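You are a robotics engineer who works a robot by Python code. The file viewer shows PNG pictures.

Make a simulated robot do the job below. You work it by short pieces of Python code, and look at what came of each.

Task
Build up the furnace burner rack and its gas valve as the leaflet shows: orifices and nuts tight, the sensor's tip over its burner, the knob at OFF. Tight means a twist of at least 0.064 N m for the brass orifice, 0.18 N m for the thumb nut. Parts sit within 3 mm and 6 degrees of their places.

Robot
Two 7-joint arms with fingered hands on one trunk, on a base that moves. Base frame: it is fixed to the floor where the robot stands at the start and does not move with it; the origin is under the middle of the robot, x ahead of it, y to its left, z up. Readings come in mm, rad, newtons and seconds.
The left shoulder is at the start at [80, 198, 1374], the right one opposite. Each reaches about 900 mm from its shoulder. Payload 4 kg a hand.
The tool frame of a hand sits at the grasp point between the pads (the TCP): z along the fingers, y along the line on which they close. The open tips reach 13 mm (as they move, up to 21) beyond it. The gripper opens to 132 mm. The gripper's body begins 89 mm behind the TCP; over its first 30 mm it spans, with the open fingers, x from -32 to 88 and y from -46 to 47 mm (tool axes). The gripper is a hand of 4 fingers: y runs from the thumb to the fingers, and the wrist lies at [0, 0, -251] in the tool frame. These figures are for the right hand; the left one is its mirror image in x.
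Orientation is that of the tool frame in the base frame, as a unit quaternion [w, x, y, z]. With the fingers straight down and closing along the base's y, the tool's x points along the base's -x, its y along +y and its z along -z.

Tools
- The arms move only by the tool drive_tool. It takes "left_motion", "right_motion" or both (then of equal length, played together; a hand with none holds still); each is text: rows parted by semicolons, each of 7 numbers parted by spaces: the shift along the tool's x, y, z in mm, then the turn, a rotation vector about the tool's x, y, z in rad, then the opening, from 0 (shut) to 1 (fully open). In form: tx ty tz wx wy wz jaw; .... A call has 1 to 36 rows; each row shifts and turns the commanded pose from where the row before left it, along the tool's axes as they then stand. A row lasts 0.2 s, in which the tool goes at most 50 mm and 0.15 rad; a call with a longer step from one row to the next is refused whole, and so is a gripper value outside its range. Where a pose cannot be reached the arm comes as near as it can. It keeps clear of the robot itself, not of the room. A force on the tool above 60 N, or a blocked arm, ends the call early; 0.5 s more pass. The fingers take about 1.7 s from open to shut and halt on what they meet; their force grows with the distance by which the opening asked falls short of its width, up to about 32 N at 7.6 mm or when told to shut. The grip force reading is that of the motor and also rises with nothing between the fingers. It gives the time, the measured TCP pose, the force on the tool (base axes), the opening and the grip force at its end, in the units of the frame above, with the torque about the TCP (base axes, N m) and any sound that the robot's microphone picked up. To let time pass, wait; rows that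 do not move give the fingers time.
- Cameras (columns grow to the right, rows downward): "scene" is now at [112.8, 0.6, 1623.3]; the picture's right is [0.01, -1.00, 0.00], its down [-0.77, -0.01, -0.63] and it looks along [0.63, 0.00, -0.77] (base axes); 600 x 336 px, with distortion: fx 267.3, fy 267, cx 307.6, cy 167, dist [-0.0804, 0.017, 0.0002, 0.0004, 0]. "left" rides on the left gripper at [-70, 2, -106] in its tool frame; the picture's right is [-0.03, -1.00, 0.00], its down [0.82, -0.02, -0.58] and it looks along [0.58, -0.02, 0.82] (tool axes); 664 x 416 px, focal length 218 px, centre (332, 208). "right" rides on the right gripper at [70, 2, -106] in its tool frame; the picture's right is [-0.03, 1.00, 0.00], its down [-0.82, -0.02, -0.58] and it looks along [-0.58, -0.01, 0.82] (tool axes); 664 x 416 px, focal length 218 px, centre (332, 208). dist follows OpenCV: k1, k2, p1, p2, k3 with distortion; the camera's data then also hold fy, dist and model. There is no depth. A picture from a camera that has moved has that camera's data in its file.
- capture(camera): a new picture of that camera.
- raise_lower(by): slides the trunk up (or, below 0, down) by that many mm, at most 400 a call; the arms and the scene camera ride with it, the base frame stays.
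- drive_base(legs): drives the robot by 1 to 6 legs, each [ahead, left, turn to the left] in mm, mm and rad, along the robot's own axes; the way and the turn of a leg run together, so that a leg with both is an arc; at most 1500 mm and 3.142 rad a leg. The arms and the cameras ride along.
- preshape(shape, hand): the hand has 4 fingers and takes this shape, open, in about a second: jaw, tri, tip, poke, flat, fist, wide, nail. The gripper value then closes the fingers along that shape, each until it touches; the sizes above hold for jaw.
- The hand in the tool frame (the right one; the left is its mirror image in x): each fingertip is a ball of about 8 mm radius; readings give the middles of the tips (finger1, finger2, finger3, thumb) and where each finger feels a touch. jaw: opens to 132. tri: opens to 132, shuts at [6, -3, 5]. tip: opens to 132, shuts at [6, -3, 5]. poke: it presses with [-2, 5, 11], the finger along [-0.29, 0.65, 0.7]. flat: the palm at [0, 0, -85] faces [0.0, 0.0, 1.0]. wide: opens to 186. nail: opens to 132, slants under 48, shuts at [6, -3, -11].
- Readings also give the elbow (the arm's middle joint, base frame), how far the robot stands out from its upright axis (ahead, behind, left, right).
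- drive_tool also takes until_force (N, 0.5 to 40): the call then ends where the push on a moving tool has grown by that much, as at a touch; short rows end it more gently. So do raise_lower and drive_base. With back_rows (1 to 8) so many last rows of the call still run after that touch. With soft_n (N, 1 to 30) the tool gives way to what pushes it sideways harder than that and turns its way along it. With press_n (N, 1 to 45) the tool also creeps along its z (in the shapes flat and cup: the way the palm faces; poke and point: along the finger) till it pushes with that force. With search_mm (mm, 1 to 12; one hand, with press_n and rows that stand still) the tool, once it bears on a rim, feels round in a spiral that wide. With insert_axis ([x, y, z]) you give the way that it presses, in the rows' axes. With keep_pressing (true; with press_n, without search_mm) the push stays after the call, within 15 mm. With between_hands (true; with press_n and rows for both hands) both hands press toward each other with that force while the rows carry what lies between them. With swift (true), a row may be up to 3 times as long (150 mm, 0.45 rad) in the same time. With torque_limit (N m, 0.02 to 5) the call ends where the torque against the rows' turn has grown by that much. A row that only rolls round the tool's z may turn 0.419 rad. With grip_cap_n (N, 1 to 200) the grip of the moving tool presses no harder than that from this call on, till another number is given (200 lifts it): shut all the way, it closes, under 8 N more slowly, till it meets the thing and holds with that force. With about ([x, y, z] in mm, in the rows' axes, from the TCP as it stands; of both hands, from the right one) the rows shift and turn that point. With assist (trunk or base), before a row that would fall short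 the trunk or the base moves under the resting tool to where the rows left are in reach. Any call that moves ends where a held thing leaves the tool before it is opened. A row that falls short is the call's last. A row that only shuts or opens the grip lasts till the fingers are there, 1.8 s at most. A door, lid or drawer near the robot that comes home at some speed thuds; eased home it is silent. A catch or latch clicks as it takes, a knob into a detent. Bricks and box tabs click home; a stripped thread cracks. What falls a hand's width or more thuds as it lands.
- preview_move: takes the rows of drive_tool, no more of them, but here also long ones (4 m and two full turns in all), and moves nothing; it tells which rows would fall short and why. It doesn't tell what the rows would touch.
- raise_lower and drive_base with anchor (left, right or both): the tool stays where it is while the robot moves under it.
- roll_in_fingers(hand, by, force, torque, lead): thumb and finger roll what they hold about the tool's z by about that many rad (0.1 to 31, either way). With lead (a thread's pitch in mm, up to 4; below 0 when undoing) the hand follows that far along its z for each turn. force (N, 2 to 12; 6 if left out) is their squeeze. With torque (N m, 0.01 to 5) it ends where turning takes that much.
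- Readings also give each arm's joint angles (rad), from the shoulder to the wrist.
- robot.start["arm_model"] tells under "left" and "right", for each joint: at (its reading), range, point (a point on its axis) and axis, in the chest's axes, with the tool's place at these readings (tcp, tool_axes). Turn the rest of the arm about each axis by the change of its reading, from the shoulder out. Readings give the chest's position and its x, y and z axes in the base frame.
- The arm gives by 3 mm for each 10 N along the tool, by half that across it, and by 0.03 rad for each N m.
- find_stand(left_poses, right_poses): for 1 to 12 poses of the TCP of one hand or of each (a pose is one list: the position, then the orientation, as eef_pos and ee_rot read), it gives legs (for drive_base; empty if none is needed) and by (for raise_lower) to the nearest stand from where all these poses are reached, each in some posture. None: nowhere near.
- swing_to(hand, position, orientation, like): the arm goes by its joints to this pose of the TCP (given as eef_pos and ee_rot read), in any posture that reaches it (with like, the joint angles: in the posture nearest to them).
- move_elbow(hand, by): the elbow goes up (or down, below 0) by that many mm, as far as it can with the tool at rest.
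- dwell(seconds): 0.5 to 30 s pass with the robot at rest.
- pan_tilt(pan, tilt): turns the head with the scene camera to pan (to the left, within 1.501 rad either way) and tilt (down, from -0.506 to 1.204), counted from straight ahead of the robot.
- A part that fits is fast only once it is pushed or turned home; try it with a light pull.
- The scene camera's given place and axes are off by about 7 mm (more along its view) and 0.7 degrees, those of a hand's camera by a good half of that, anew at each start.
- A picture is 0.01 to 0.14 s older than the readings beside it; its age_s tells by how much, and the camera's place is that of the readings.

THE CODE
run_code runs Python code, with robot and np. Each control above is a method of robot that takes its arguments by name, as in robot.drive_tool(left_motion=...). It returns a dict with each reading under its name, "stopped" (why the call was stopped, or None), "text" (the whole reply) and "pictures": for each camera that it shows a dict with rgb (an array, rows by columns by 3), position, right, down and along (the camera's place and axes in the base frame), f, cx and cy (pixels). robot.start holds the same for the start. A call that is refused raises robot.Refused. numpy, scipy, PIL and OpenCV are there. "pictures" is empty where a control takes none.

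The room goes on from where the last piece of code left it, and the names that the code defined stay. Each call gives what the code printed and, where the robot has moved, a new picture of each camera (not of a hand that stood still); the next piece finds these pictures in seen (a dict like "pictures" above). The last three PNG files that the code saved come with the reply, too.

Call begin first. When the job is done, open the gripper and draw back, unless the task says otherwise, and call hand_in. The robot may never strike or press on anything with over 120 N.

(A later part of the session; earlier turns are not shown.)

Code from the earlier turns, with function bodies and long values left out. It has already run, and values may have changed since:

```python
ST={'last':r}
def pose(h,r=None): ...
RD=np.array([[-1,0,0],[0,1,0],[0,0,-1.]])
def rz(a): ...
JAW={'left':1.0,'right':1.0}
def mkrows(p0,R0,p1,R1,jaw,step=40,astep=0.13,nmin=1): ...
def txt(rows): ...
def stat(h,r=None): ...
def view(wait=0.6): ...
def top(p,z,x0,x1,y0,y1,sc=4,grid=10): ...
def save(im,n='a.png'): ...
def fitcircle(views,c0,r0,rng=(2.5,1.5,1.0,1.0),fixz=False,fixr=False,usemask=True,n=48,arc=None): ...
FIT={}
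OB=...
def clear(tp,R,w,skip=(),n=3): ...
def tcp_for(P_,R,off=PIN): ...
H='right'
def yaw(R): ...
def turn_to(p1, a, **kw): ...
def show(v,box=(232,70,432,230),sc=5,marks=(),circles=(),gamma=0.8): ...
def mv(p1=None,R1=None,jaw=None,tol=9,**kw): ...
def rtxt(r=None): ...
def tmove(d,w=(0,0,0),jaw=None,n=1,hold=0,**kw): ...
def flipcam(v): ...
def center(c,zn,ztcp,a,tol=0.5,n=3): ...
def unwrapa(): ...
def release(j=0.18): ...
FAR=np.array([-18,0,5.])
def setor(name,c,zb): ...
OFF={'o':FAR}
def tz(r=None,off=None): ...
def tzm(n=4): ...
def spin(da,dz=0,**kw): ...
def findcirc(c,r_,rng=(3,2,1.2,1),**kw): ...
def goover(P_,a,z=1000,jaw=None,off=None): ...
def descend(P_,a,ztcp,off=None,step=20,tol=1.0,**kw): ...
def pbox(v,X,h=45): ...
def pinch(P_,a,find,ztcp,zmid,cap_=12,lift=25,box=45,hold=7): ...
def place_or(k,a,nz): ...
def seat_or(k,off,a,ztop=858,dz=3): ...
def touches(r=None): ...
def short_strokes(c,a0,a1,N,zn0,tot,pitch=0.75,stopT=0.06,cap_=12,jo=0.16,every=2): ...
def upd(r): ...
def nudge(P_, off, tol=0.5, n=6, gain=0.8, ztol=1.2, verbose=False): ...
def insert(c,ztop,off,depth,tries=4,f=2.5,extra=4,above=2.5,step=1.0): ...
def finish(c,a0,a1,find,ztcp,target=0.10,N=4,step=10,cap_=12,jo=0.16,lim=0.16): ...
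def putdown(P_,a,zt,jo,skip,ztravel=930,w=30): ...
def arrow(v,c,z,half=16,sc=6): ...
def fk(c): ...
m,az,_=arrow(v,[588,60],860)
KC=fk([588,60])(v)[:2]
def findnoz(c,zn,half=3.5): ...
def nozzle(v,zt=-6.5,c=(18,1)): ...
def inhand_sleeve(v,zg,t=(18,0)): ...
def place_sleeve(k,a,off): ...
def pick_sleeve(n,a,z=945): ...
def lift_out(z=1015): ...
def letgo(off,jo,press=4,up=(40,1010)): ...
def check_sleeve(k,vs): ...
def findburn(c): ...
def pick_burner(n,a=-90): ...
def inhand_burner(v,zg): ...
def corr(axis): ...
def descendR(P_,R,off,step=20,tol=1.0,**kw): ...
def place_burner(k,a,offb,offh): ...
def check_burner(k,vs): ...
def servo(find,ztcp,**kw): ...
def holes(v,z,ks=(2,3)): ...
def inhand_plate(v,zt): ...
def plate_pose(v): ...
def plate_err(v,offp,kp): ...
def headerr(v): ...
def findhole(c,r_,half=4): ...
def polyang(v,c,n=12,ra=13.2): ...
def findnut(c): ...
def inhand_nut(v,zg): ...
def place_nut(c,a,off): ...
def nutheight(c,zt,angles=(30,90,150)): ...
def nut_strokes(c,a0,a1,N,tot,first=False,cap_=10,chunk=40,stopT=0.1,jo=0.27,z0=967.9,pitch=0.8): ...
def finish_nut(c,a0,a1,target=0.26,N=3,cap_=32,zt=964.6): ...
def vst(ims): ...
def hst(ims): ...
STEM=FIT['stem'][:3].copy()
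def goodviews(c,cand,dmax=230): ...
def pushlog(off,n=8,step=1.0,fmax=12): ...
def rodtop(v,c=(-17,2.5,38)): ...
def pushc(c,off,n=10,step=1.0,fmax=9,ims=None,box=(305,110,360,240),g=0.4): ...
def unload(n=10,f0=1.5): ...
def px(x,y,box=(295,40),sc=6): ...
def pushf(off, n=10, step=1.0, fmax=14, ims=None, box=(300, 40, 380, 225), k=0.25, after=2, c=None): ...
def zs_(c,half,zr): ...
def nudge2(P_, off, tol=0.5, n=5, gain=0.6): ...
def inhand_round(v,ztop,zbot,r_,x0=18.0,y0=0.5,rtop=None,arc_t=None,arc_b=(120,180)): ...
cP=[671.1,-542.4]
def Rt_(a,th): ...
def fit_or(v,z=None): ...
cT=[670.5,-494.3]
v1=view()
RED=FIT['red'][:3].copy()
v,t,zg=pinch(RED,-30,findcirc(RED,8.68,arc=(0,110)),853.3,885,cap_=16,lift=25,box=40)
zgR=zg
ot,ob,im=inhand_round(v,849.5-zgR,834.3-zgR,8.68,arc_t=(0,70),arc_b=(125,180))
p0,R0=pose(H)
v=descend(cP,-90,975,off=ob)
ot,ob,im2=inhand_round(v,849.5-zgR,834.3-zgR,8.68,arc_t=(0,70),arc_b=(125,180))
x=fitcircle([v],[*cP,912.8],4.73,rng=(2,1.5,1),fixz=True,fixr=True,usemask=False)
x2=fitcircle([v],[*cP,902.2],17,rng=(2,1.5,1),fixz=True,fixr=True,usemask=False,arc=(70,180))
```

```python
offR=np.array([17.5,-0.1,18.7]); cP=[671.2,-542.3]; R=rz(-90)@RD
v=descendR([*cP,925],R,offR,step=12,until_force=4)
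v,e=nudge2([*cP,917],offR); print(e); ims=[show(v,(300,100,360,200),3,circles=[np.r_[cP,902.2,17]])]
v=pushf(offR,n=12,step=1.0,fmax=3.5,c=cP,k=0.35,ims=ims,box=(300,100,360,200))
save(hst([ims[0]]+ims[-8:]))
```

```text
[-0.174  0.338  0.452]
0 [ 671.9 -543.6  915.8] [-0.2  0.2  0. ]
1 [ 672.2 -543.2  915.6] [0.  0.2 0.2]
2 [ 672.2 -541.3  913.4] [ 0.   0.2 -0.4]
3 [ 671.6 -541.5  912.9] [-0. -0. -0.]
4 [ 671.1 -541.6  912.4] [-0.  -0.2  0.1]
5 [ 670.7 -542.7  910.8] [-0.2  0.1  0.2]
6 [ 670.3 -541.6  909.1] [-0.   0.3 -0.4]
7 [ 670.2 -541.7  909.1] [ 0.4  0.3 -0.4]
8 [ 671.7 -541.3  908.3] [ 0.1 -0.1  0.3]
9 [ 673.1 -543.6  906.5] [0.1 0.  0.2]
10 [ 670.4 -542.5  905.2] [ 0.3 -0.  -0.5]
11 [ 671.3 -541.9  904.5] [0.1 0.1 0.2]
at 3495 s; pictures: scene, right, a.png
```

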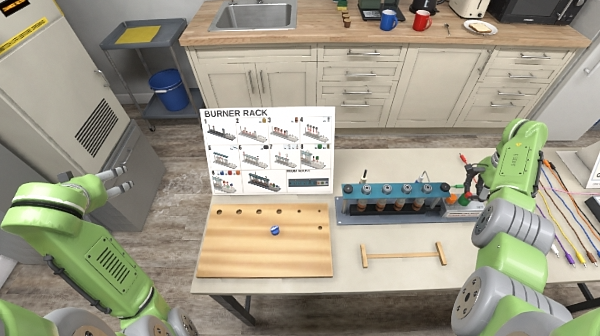

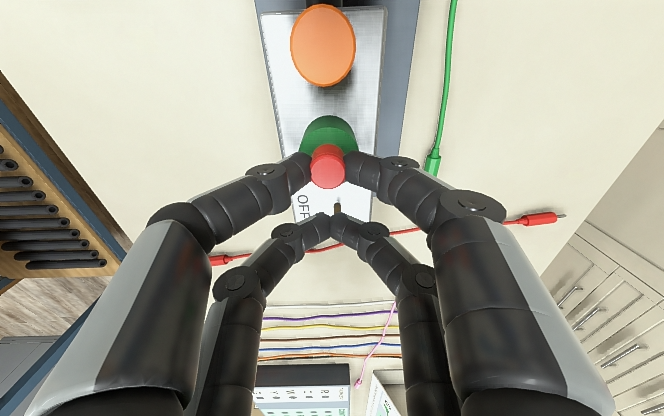

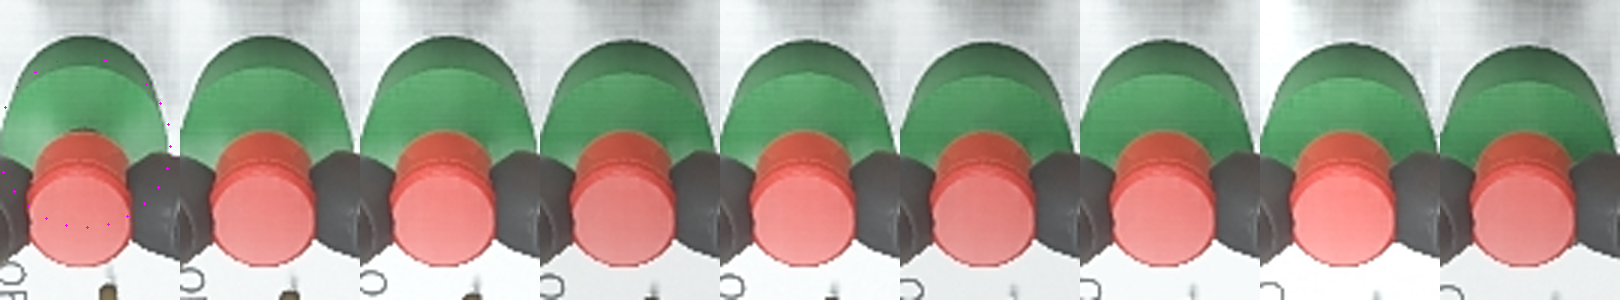

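```python
tmove([0,0,0],jaw=0,hold=3,grip_cap_n=22)
ims=[]; v=pushf(offR,n=14,step=1.0,fmax=12,c=cP,k=0.3,ims=ims,box=(295,100,365,200)); print(touches())
save(hst(ims[-8:]))
```

```text
0 [ 672.  -543.3  904. ] [ 0.4 -0.2  0.2]
1 [ 670.8 -541.9  902.3] [0.  0.2 0. ]
2 [ 671.4 -542.5  901.2] [ 0.1  0.  -0.1]
3 [ 671.1 -542.6  901.1] [-0.8 -0.5  0.2]
4 [ 671.6 -542.5  900. ] [-0.1  0.3  0.2]
5 [ 671.8 -542.2  899.6] [-0.2 -0.4  1.5]
6 [ 671.7 -542.4  899.2] [-0.6  0.6  3.7]
7 [ 671.3 -542.2  899.1] [ 0.5 -0.2  3.6]
8 [ 671.4 -542.1  899.1] [-1.1 -0.5  4.7]
9 [ 671.3 -542.   899. ] [-0.1 -0.9  6.4]
10 [ 671.2 -542.2  898.9] [-0.1  0.8  7.8]
11 [ 671.2 -542.1  898.9] [ 0.  -0.1  9.7]
12 [ 671.2 -542.2  898.8] [-0.6 -0.4 11. ]
13 [ 671.2 -542.2  898.8] [-0.7  0.9 13. ]
[[18.3, 9.5, 4.8], None, None, [18.5, -10.3, 6.4]]
at 3509 s; pictures: scene, right, a.png
```

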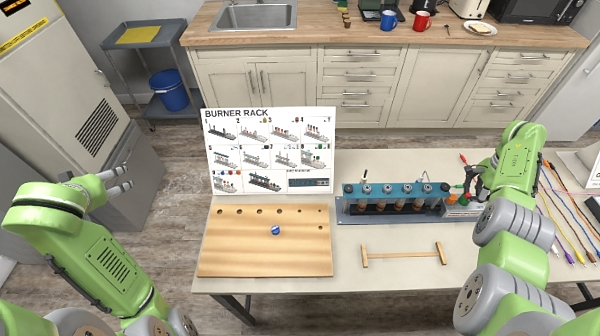

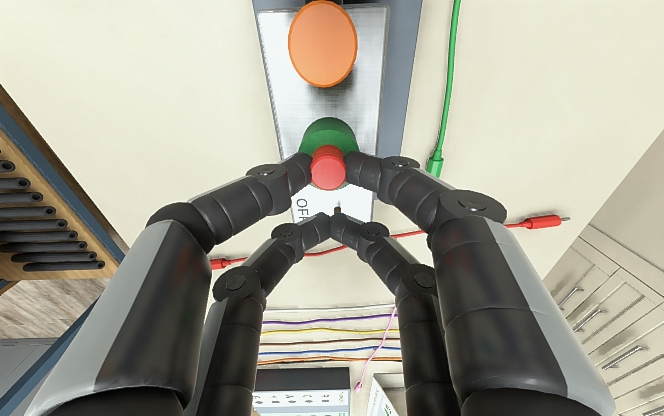

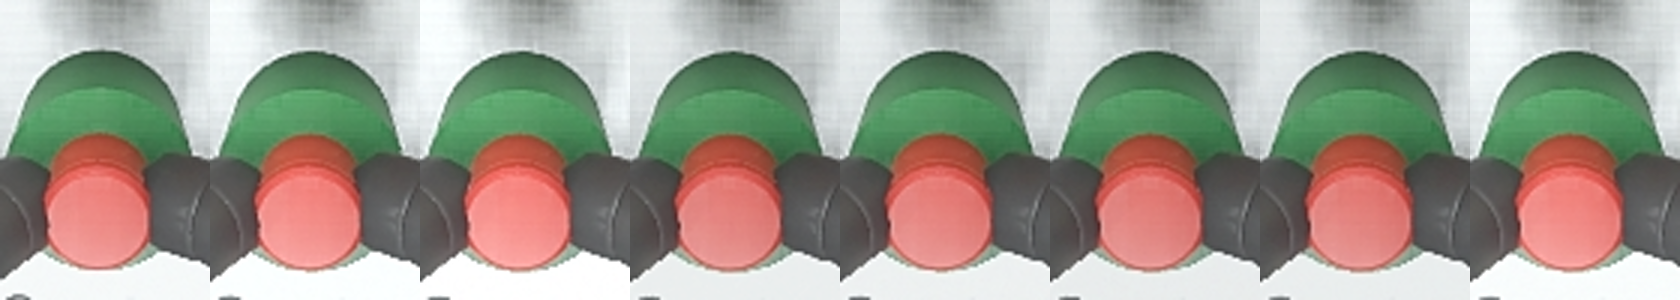

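```python
unload()
tmove([0,0,-1.0]); tmove([0,0,0],jaw=0.22,hold=5); v1=view(); print(touches())
tmove([0,0,-26],n=5); v2=view(); 
x=fitcircle([v2],[*cP,918],8.68,rng=(2,1.5,1),fixz=True,fixr=True,usemask=False,arc=(0,70)); print(x)
tmove([0,0,0],jaw=0,hold=6,grip_cap_n=10); v3=view(); rtxt()
save(hst([show(v_,(290,100,370,210),6,circles=[[*cP,917.4,8.68],[*cP,902.2,17]]) for v_ in (v1,v2,v3)]))
```

```text
unloaded [0.7 0.5 0.6] [ 669.7 -560.3  917.8]
  >> 3516.6 {'heard': 'snap'}
None
(array([ 670.863, -542.326,  918.   ,    8.68 ]), 0.17, 1)
time_s: 3522.6
right_eef_pos: [1338.9, -16.3, 944.5]
right_force: [-0.1, 0.4, -0.6]
right_mean force: [-0.07, 0.13, -0.03]
right_ft_torque: [-0.02, 0.01, -0.01]
right_grip_width: 0.1
right_gripper_force: 9.7
right_fingertips: [[18.3, 5.0, 4.8], [-18.1, 6.3, 5.2], [-18.4, -5.1, 5.0], [18.5, -6.3, 5.4]]
right_joint angles: [0.595, 0.651, 0.524, 0.503, 2.452, 2.065, 1.852]
at 3523 s; pictures: scene, right, a.png
```

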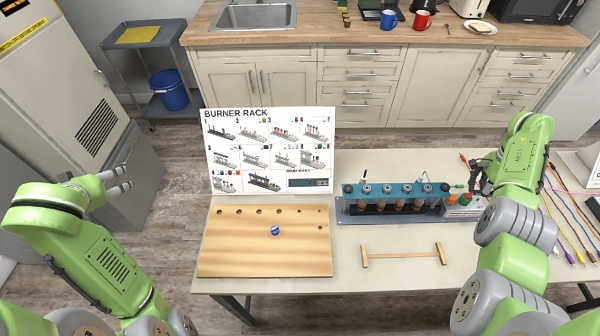

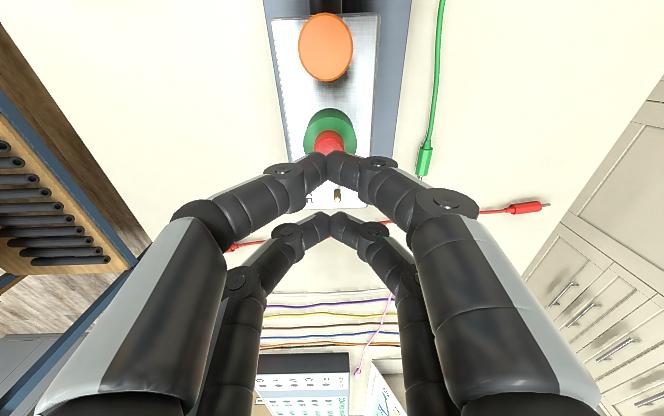

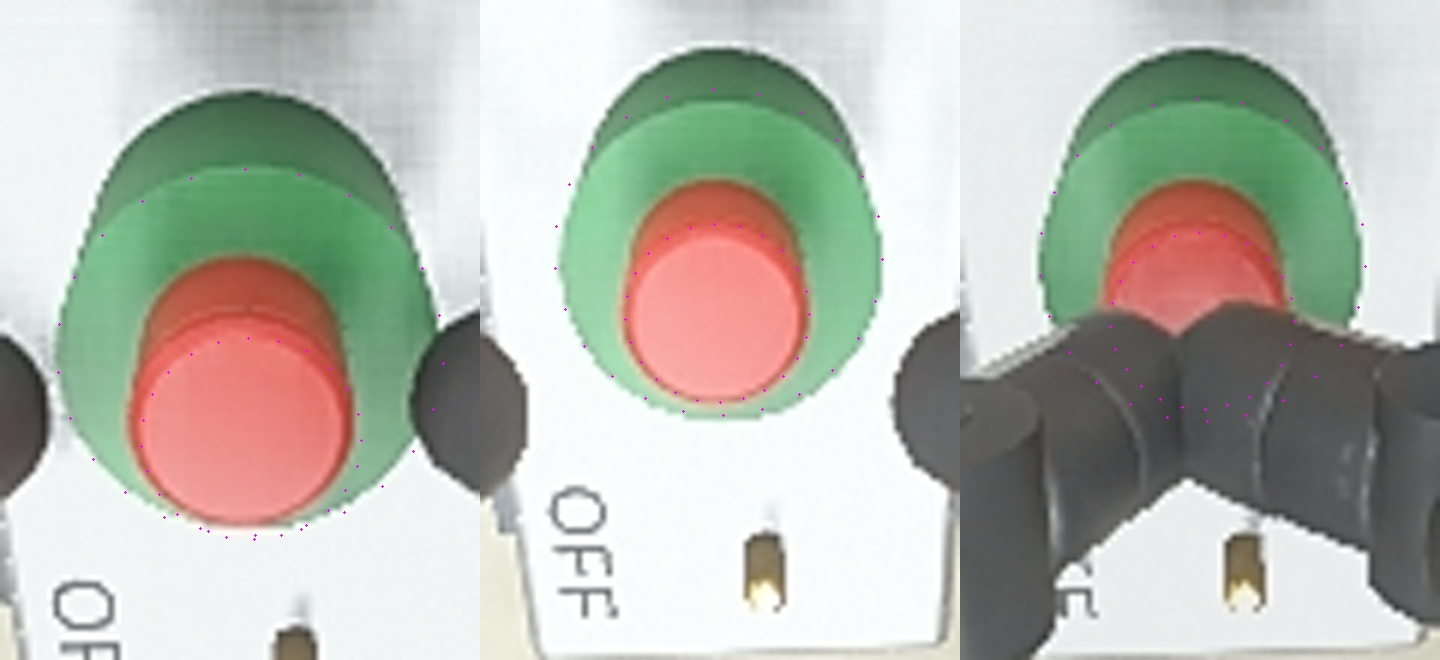

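```python
oP=np.array([18.3,-0.4,13.0])
v,e=nudge2([671.0,-542.3,925],oP)
v=pushf(oP,n=16,step=1.2,fmax=10,c=[671.0,-542.3],k=0.2); print(touches())
unload(); tmove([0,0,-25],n=4); tmove([0,0,0],jaw=0.3,hold=4); v=view()
save(show(v,(290,90,370,210),7,circles=[[*cP,917.0,8.68],[*cP,902.2,17]]))
```

```text
0 [ 671.6 -543.   924. ] [ 0.2 -0.1 -0.3]
1 [ 671.8 -540.9  923.4] [-0.1 -0.1 -0. ]
2 [ 671.5 -542.5  921.2] [-0.1 -0.2  0.3]
3 [ 671.7 -541.8  921. ] [-0.1 -0.7  1.3]
4 [ 671.4 -542.   920.9] [0.5 0.3 2.6]
5 [ 671.5 -542.1  920.8] [0.9 1.4 3.8]
6 [ 671.7 -542.1  920.6] [-0.4 -0.   7. ]
7 [ 671.7 -542.1  920.6] [-1.5 -0.4  7. ]
8 [ 671.5 -542.   920.6] [-0.  -0.8  9.5]
9 [ 671.3 -542.7  921. ] [-0.1  0.5 11. ]
None
unloaded [0.  0.5 0.8] [ 670.1 -560.9  934.5]
at 3545 s; pictures: scene, right, a.png
```

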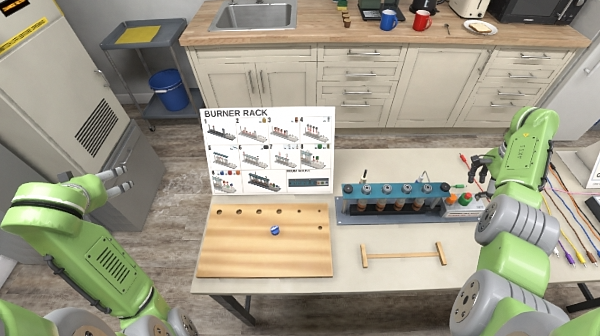

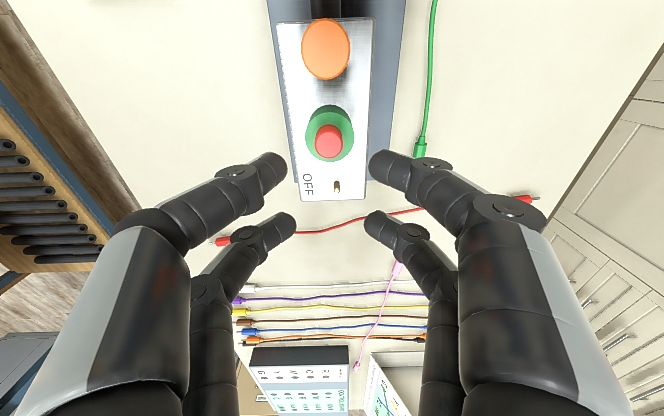

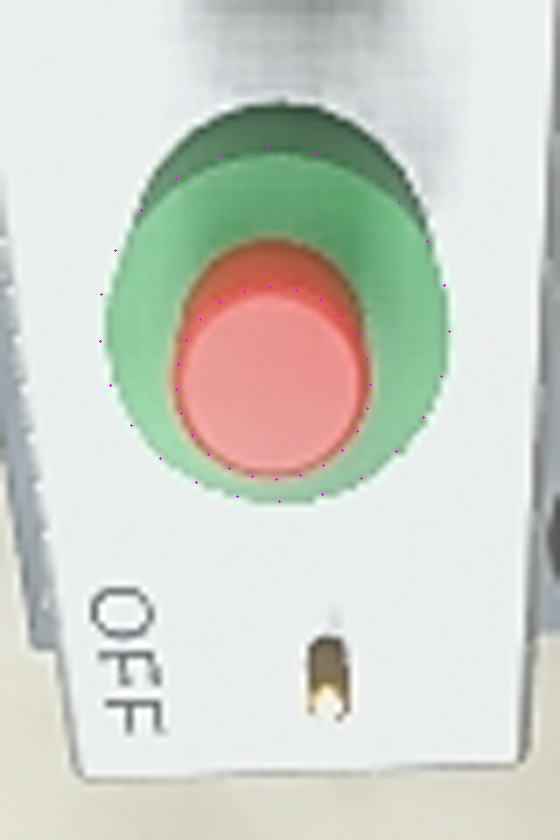

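```python
OB['red']=(671.2,-542.3,9,919)
p0,R0=pose(H); mv([p0[0],p0[1],1040],R0,jaw=0.4); mv([650,-560,1075],R0)
upd(robot.raise_lower(by=-70)); stat(H); print(ST['last']['chest position'],ST['last']['right_elbow'] if 'right_elbow' in ST['last'] else '', pose('left')[0])
STV=[]
R=rz(-90)@RD
mv([676,-612,990],R); 
for t,a in (([676,-612,925],-90),([676,-655,912],-90)):
    print(clear(np.array(t,float),rz(a)@RD,53,(),2)); turn_to(t,a,until_force=4); STV.append(view()); stat(H)
save(hst([show(p,pbox(p,STEM,22),12,circles=[np.r_[STEM,2.7]]) for p in STV]+[show(p,pbox(p,STEM,22),12) for p in STV[-1:]]))
```

```text
right t 3547.9 p [ 650.  -559.4 1005.7] z [ 0.003  0.008 -1.   ] y [ 1.    -0.001  0.003] F [-0.2 -0.  -0.5] T [-0.01 -0.    0.01] w 50.7 g 0.0 stop None
[726.0, -468.9, 1294.4] [1119.6, -245.7, 1190.2] [ 540.202  440.256 1072.4  ]
[(36.5, 'stem'), (37.0, 'vt5')]
right t 3553.7 p [ 676.7 -609.6  924.1] z [ 0.  0. -1.] y [ 1.    -0.001  0.   ] F [0.1 0.4 1. ] T [0.   0.03 0.  ] w 50.8 g 0.2 stop None
[(29.4, 'vt6'), (31.1, 'vt20')]
  >> 3555.5 {'right hand out of reach, approached as far as the arm can': 'row 2 (row 2: the arm is stretched; short by 13.0 mm and 0.0 rad)'}
right t 3556.1 p [ 677.3 -645.3  915.9] z [ 0.  0. -1.] y [ 1.    -0.001  0.   ] F [-0.3 -0.3  0.3] T [ 0.01  0.02 -0.02] w 50.8 g 0.2 stop None
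at 3556 s; pictures: scene, right, left, a.png
```

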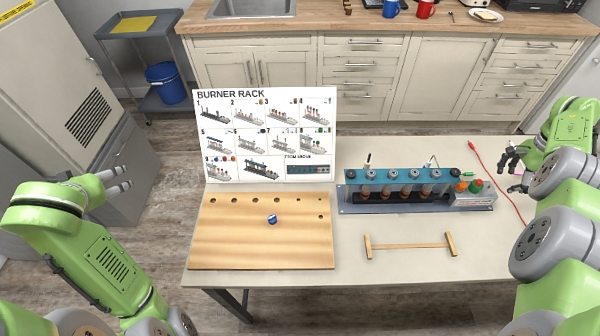

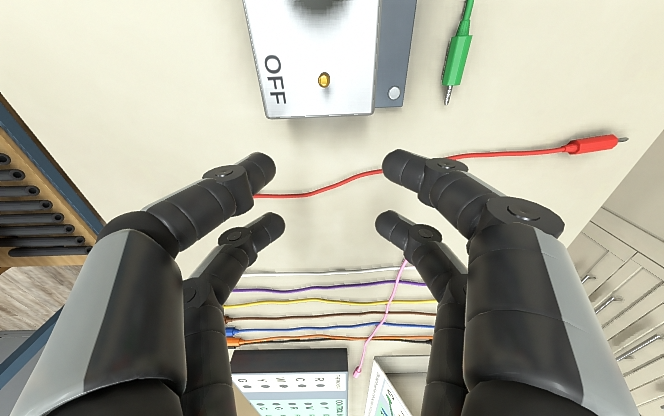

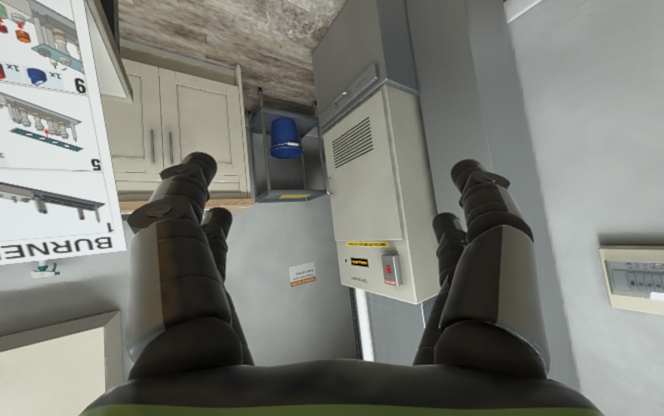

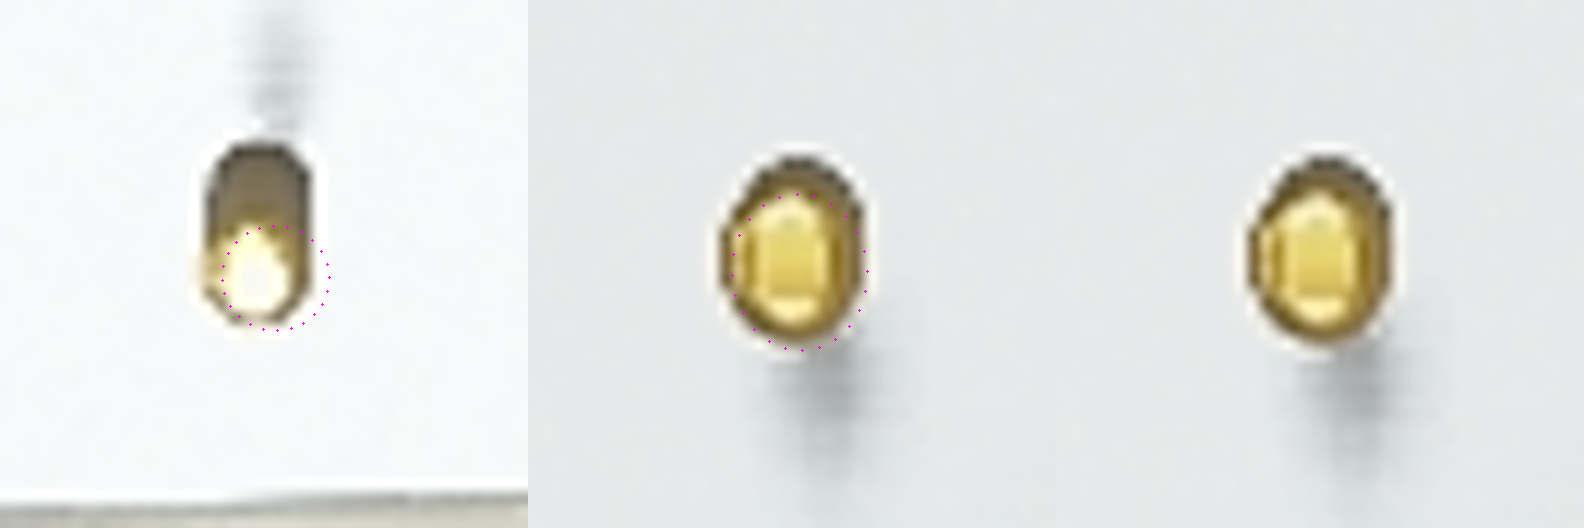

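```python
ST2=np.array([675.6,-592.2,888.0])
for a in (0,180):
    R=rz(a)@RD; print(a,[clear(tcp_for([*ST2[:2],899],R),R,w,['stem'],2) for w in (6,16)])
mv([670,-610,990],rz(-90)@RD); turn_to([670,-592,990],0)
r=robot.preview_move(right_motion=txt(mkrows(*pose(H),np.array([696,-594,900.]),RD,JAW[H],30,0.2))); print(r['text'])
v=view(); STV.append(v)
turn_to([690,-592,945],0); v=view(); STV.append(v)
x=fitcircle(STV,ST2,2.7,rng=(1.5,1,1),usemask=False); print(x)
for p in STV: print(fitcircle([p],ST2,2.7,rng=(1.5,1,1),usemask=False,fixz=True,fixr=True)[0].round(2))
save(hst([top(p,874.5,635,705,-620,-560,8) for p in STV[1:]]))
```

```text
0 [[(4.3, 'red'), (7.4, 'coil')], [(0.6, 'red'), (3.6, 'coil')]]
180 [[(4.3, 'red'), (7.4, 'coil')], [(0.6, 'red'), (3.6, 'coil')]]
every row is in reach
right fingertips at the last pose, as now bent (base frame): [[1342.0, -8.0, 894.0], [1348.0, 27.0, 894.0], [1415.0, 15.0, 894.0], [1409.0, -20.0, 893.0]]
(array([ 675.502, -592.317,  887.926,    2.564]), 0.37, 4)
[ 675.18 -592.25  888.      2.7 ]
[ 675.7  -592.25  888.      2.7 ]
[ 676.17 -592.78  888.      2.7 ]
[ 675.38 -592.71  888.      2.7 ]
at 3562 s; pictures: scene, right, a.png
```

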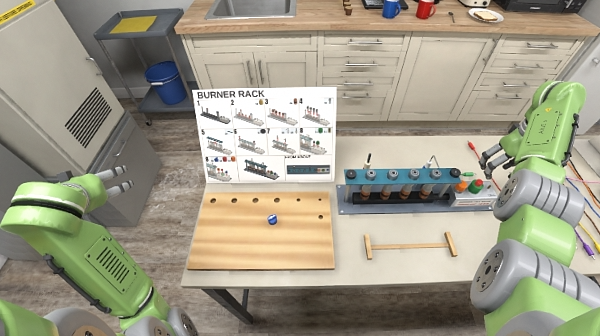

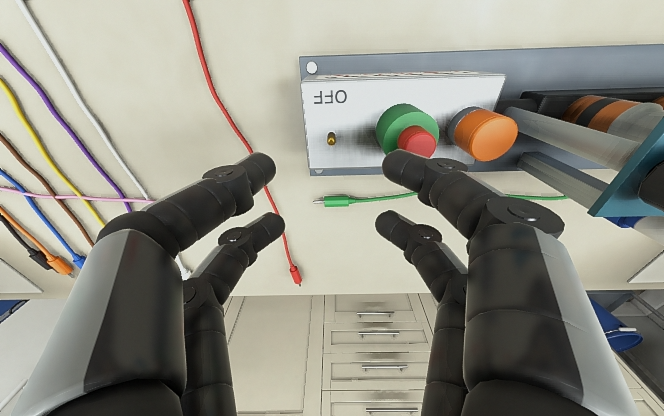

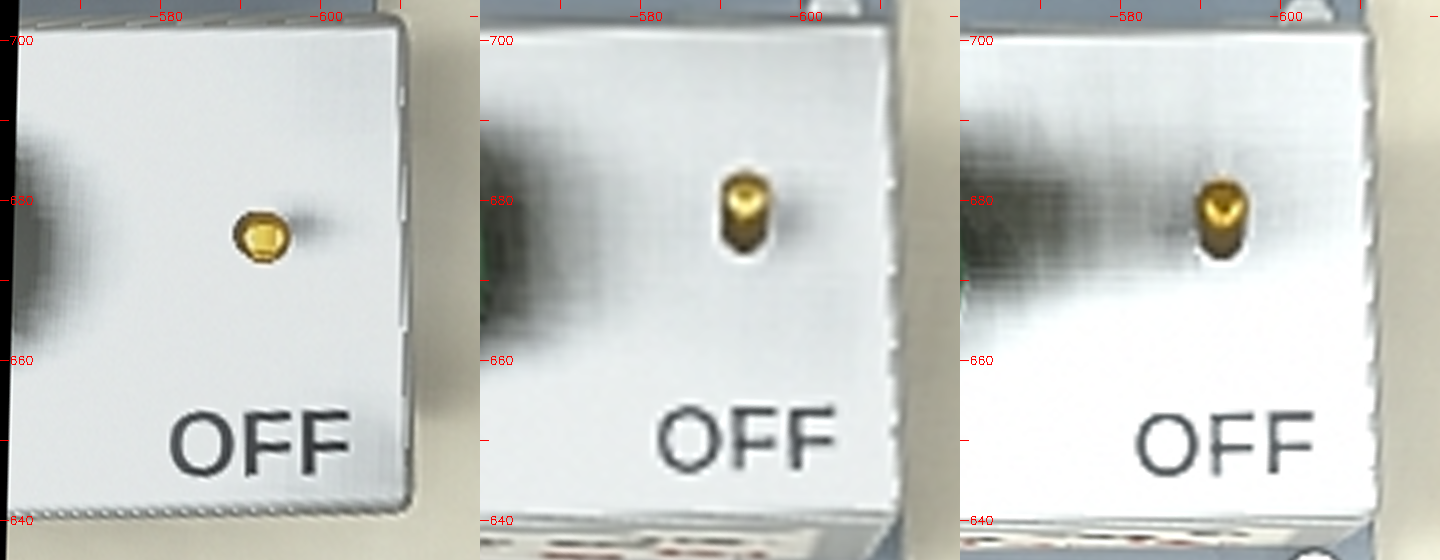

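```python
OFF['o']=FAR; print(FAR,KC)
p0,R0=pose(H); mv([p0[0]-10,p0[1],1030],R0)
turn_to([610,-330,1032],15,jaw=0.3); turn_to([590,-20,1010],32)
goover(KC,32,z=960,jaw=0.3); v=descend(KC,32,905)
m,az,L_=arrow(v,KC,860); print(m,az,L_)
xb=fitcircle([v],[*KC[:2],847],12.5,rng=(3,2,1),fixz=True,usemask=False); xb2=fitcircle([v],[*KC[:2],834.3],12.5,rng=(3,2,1),fixz=True,fixr=True,usemask=False,arc=(115,180)); print(xb,xb2)
save(hst([show(v,pbox(v,[*KC[:2],850],40),8,circles=[xb[0],xb2[0]],marks=[m]),top(v,860,570,610,41,81,16)]))
```

```text
[-18.   0.   5.] [589.997  60.98 ]
  >> 3565.0 {'right hand out of reach, approached as far as the arm can': 'row 7 (row 7: joint 3, 6 at its end (1 is at the shoulder); short by 25.0 mm and 0.017 rad)'}
right t 3565.0 p [ 620.2 -355.3 1033.1] z [ 0.002 -0.001 -1.   ] y [-0.231  0.973 -0.001] F [-0.9 -0.9 -1.1] T [0.01 0.01 0.03] w 39.8 g 0.1 stop None
Traceback (most recent call last):
  File "code186", line 3, in <module>
    turn_to([610,-330,1032],15,jaw=0.3); turn_to([590,-20,1010],32)
    ~~~~~~~^^^^^^^^^^^^^^^^^^^^^^^^^^^^
  File "code38", line 16, in turn_to
    r=mv(p0+(np.array(p1,float)-p0)*i/n,rz(a0+(a-a0)*i/n)@RD,**kw); ROLL['a']=a0+(a-a0)*i/n
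  File "code41", line 6, in mv
    if e>tol or r['stopped']: stat(H); raise RuntimeError('short by %.1f %s'%(e,r['stopped']))
                                       ^^^^^^^^^^^^^^^^^^^^^^^^^^^^^^^^^^^^^^^^^^^^^^^^^^^^^^^
RuntimeError: short by 27.3 None
at 3565 s; pictures: scene, right
```

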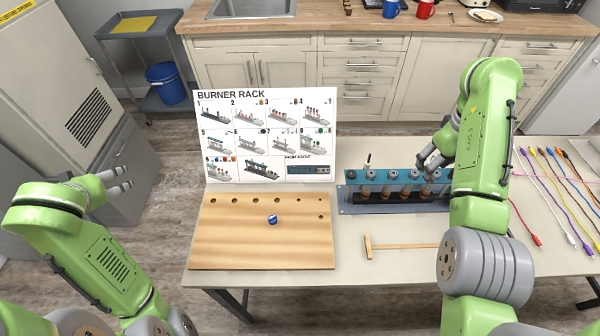

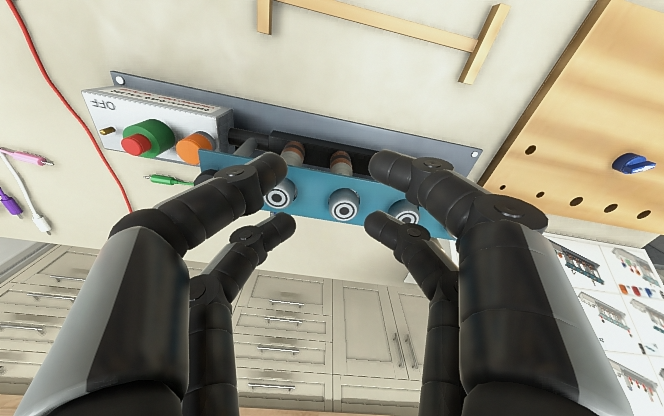

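```python
unwrapa()
turn_to([665,-330,1032],15); turn_to([660,-120,1030],25); turn_to([625,20,1010],32)
goover(KC,32,z=960,jaw=0.3); v=descend(KC,32,905)
m,az,L_=arrow(v,KC,860); print(m,az,L_)
xb=fitcircle([v],[*KC[:2],847],12.5,rng=(3,2,1),fixz=True,usemask=False); xb2=fitcircle([v],[*KC[:2],834.3],12.5,rng=(3,2,1),fixz=True,fixr=True,usemask=False,arc=(115,180)); print(xb,xb2)
save(hst([show(v,pbox(v,[*KC[:2],850],40),8,circles=[xb[0],xb2[0]],marks=[m]),top(v,860,570,610,41,81,16)]))
```

```text
[590.416  61.982 860.   ] 121.45810654143249 20.95285016312736
(array([591.144,  61.356, 847.   ,  12.377]), 0.15, 1) (array([590.659,  61.388, 834.3  ,  12.5  ]), 0.13, 1)
at 3574 s; pictures: scene, right, a.png
```

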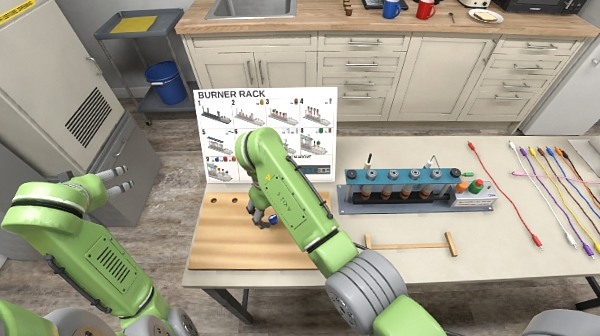

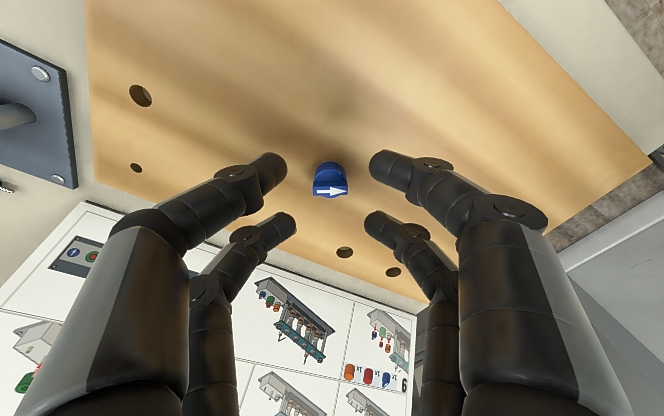

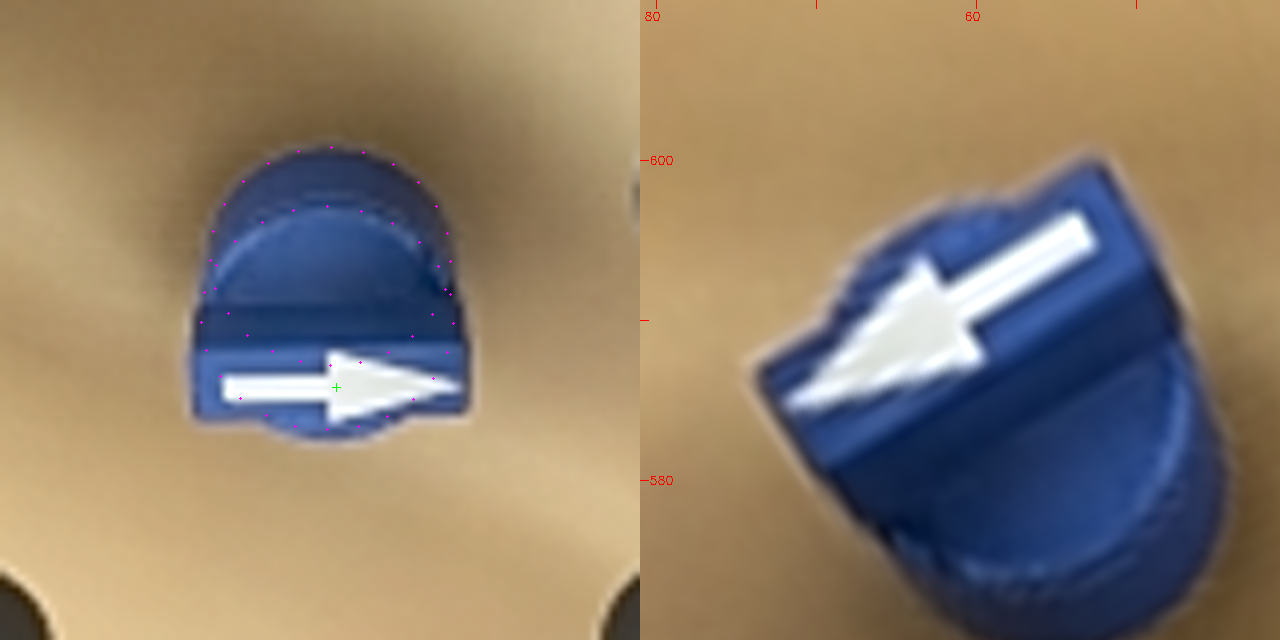

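```python
KC3=np.array([590.8,61.3,860.])
v,t,zg=pinch(KC3,31.5,fk(KC3),858.5,885,cap_=16,lift=25,box=45); print(t,zg); zgK=zg
def inhand_knob(v):
    f=flipcam(v); m,az,L_=arrow(f,[18,0.5],860-zgK)
    a,e1,_=fitcircle([f],[m[0],m[1]-1,847-zgK],12.38,rng=(3,2,1.2,1),fixz=True,fixr=True,usemask=False,arc=(120,180),n=96)
    b,e2,_=fitcircle([f],[a[0],a[1],834.3-zgK],12.5,rng=(3,2,1.2,1),fixz=True,fixr=True,usemask=False,arc=(120,180),n=96)
    print('arrow',m.round(2),round(az,1),round(L_,1),'base top',a.round(2),e1,'bot',b.round(2),e2)
    return m,az,a,b,show(f,(290,190,375,270),7,circles=[a,b],marks=[m])
m,az,a_,b_,im=inhand_knob(v); save(im,'b.png')
```

```text
servo [589.3  60.9 860. ] [0.3 1.3] -1.7
  servo [590.3  62.1 860. ] [-1.5 -0. ] 1.1
  servo [589.2  61.  860. ] [0.7 0.9] -0.2
  servo [590.9  61.5 860. ] [ 0.1 -0.4] 0.3
touch None
grip 15.6 [None, [-17.9, 14.8, 3.7], [-18.6, -11.4, 4.4], None] [575.41   52.402 858.787]
[None, [-17.2, 14.8, 3.9], [-17.3, -11.2, 4.1], None] 16.3
[-17.898  -0.418  -1.271] 858.7868434142466
arrow [19.28  2.09  1.21] 91.5 21.2 base top [ 18.97   1.3  -11.79  12.38] 0.17 bot [ 19.26   1.2  -24.49  12.5 ] 0.2
at 3593 s; pictures: scene, right, a.png, b.png
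```

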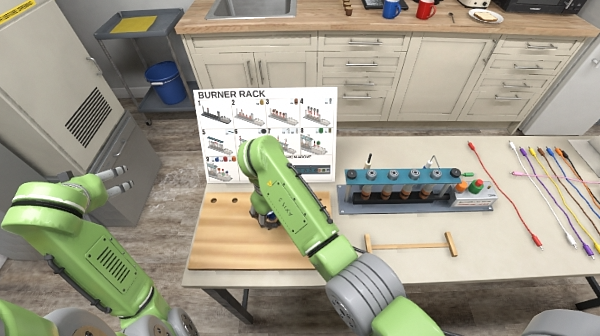

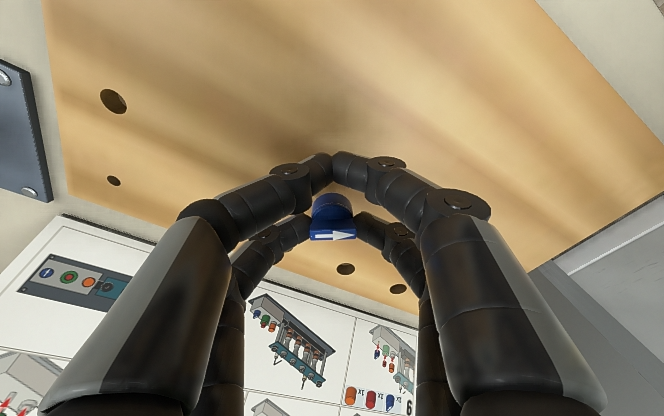

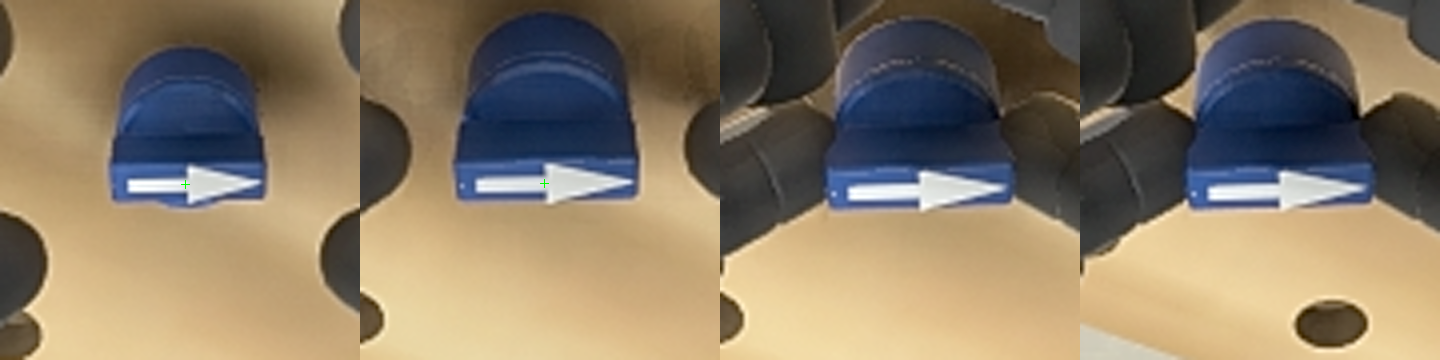

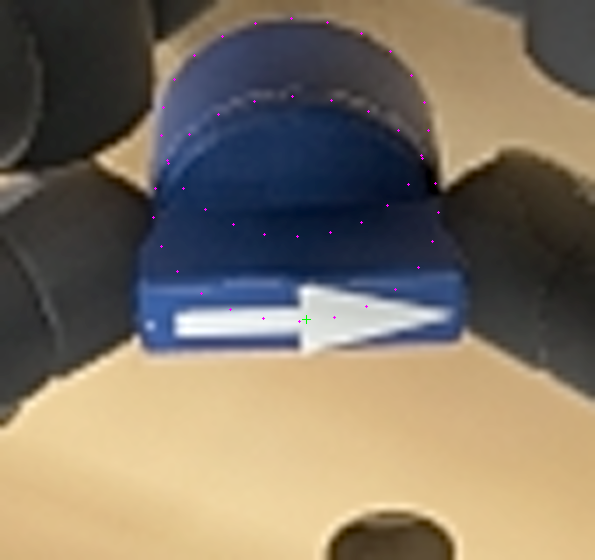

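```python
offK=np.array([-18.2,1.2,23.2]); aK=89.2; R=rz(aK)@RD; cK=[675.6,-592.4]
p0,R0=pose(H); mv([p0[0],p0[1],950],R0,step=20); turn_to([625,20,1020],40,step=25); turn_to([665,-120,1040],55,step=25); turn_to([670,-400,1040],75,step=25)
goover(cK,aK,z=1035,off=offK)
print([clear(np.array([*cK,z])-R@offK,R,w,['stem'],1) for z,w in ((900,25),(875,25),(875,36))])
v=descendR([*cK,945],R,offK,step=15,until_force=4); ims=[show(v,(272,110,392,290),4,circles=[[*cK,888,2.7]])]
v=descendR([*cK,918],R,offK,step=10,until_force=4); ims.append(show(v,(272,110,392,290),4,circles=[[*cK,888,2.7]]))
m,az,a_,b_,im=inhand_knob(v); print(yaw(v['tR'])+az); ims.append(im); save(hst(ims))
```

```text
[[(30.4, 'coil')], [(10.2, 'vt12')], [(10.2, 'vt19')]]
arrow [19.33  2.58  1.21] 91.1 22.2 base top [ 20.16   3.46 -11.79  12.38] 0.45 bot [ 19.23   1.19 -24.49  12.5 ] 0.1
180.5102174593245
at 3612 s; pictures: scene, right, a.png
```

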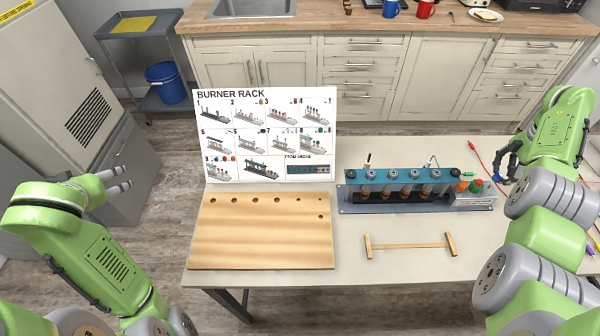

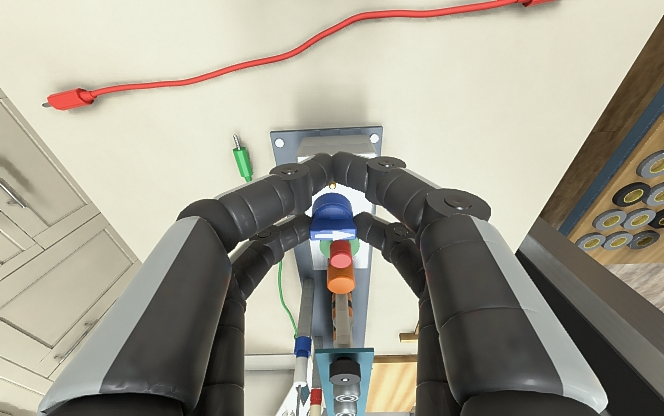

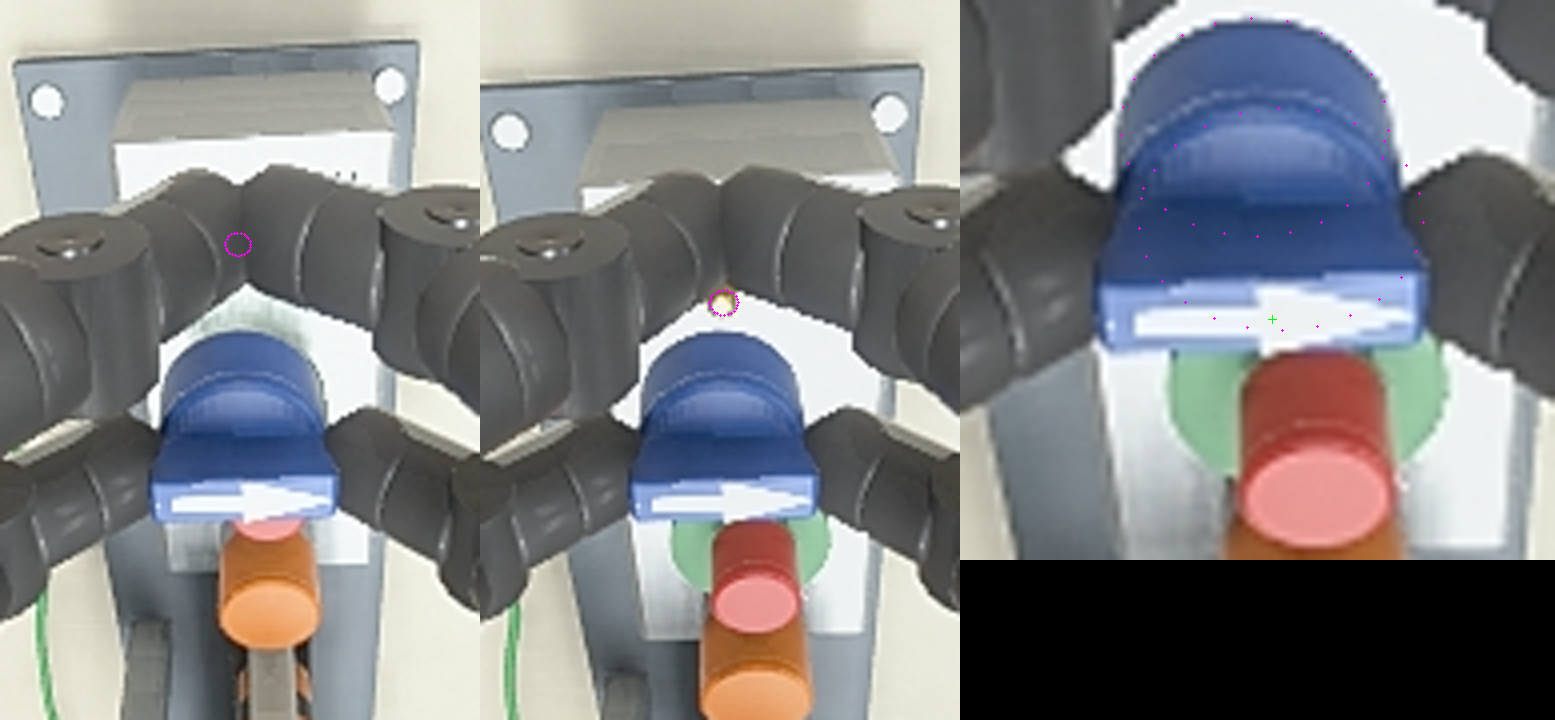

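```python
r=tmove([0,0,22],n=5,until_force=3)
v,e=nudge2([*cK,892],offK); print(e); ims=[]
v=pushf(offK,n=13,step=1.0,fmax=3.5,c=cK,k=0.35,ims=ims,box=(295,180,370,260))
save(hst(ims[-8:]))
```

```text
[-0.11  -0.423 -0.963]
0 [ 674.9 -592.   891.4] [ 0.  -0.1 -0. ]
1 [ 676.5 -591.4  889.9] [-0.1  0.4 -0.3]
2 [ 675.3 -591.9  890.4] [-0.2 -0.  -0. ]
3 [ 674.3 -591.7  889. ] [-0.5 -0.  -0. ]
4 [ 675.5 -591.3  886.8] [-0.2 -0.2  0.3]
5 [ 675.6 -592.   885. ] [-0.  -0.  -0.3]
6 [ 675.7 -592.   885. ] [-0.3  0.   0. ]
7 [ 675.8 -592.1  884.8] [ 0.5  0.2 -0.2]
8 [ 675.5 -591.3  883.7] [0.8 0.3 0.2]
9 [ 675.8 -591.2  883.4] [ 0.   0.1 -0.1]
10 [ 676.  -592.   881.1] [ 0.2  0.2 -0.3]
11 [ 675.9 -591.8  880. ] [ 0.2 -0.2 -0.2]
12 [ 676.7 -592.4  880.2] [ 0.1  0.3 -0. ]
at 3628 s; pictures: scene, right, a.png
```

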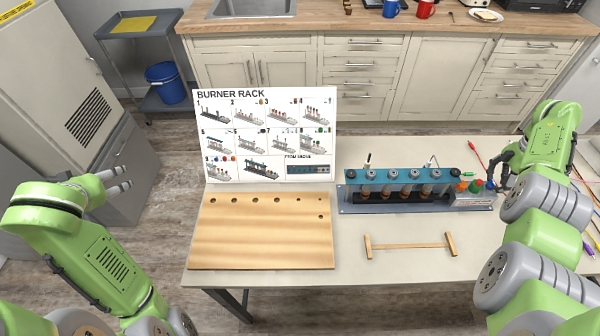

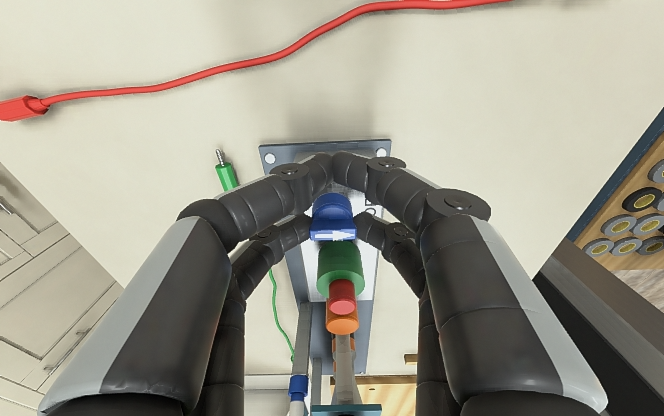

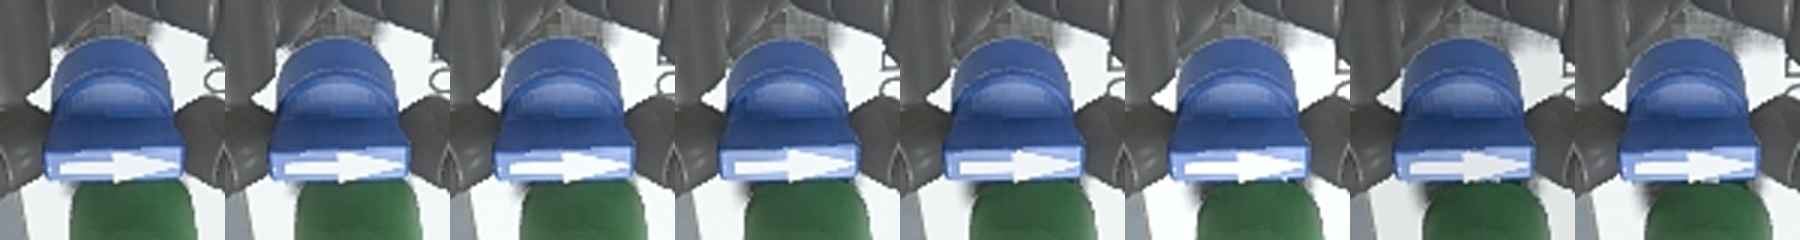

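```python
tmove([0,0,0],jaw=0,hold=3,grip_cap_n=22)
ims=[]; v=pushf(offK,n=18,step=1.0,fmax=12,c=cK,k=0.3,ims=ims,box=(295,180,370,260)); print(touches(),yaw(v['tR']))
save(hst(ims[-8:]))
```

```text
0 [ 675.8 -593.   879.1] [0.8 0.6 0.2]
1 [ 676.9 -593.4  878.2] [ 0.   0.5 -0. ]
2 [ 675.4 -593.2  875.9] [0.5 0.2 0.4]
3 [ 675.7 -593.1  875.7] [ 0.2  0.1 -0. ]
4 [ 674.9 -591.5  875.2] [ 0.6 -0.8  2.4]
  >> 3634.3 {'heard': 'snap'}
5 [ 675.3 -591.7  875.3] [ 0.2 -0.2  4.6]
6 [ 675.4 -591.8  875. ] [-0.6  0.4  6. ]
7 [ 675.6 -591.2  874.1] [-1.4  0.9  7. ]
[None, [-18.1, 15.1, 4.0], [-17.7, -11.1, 4.2], None] 89.47030976440107
at 3637 s; pictures: scene, right, a.png
```

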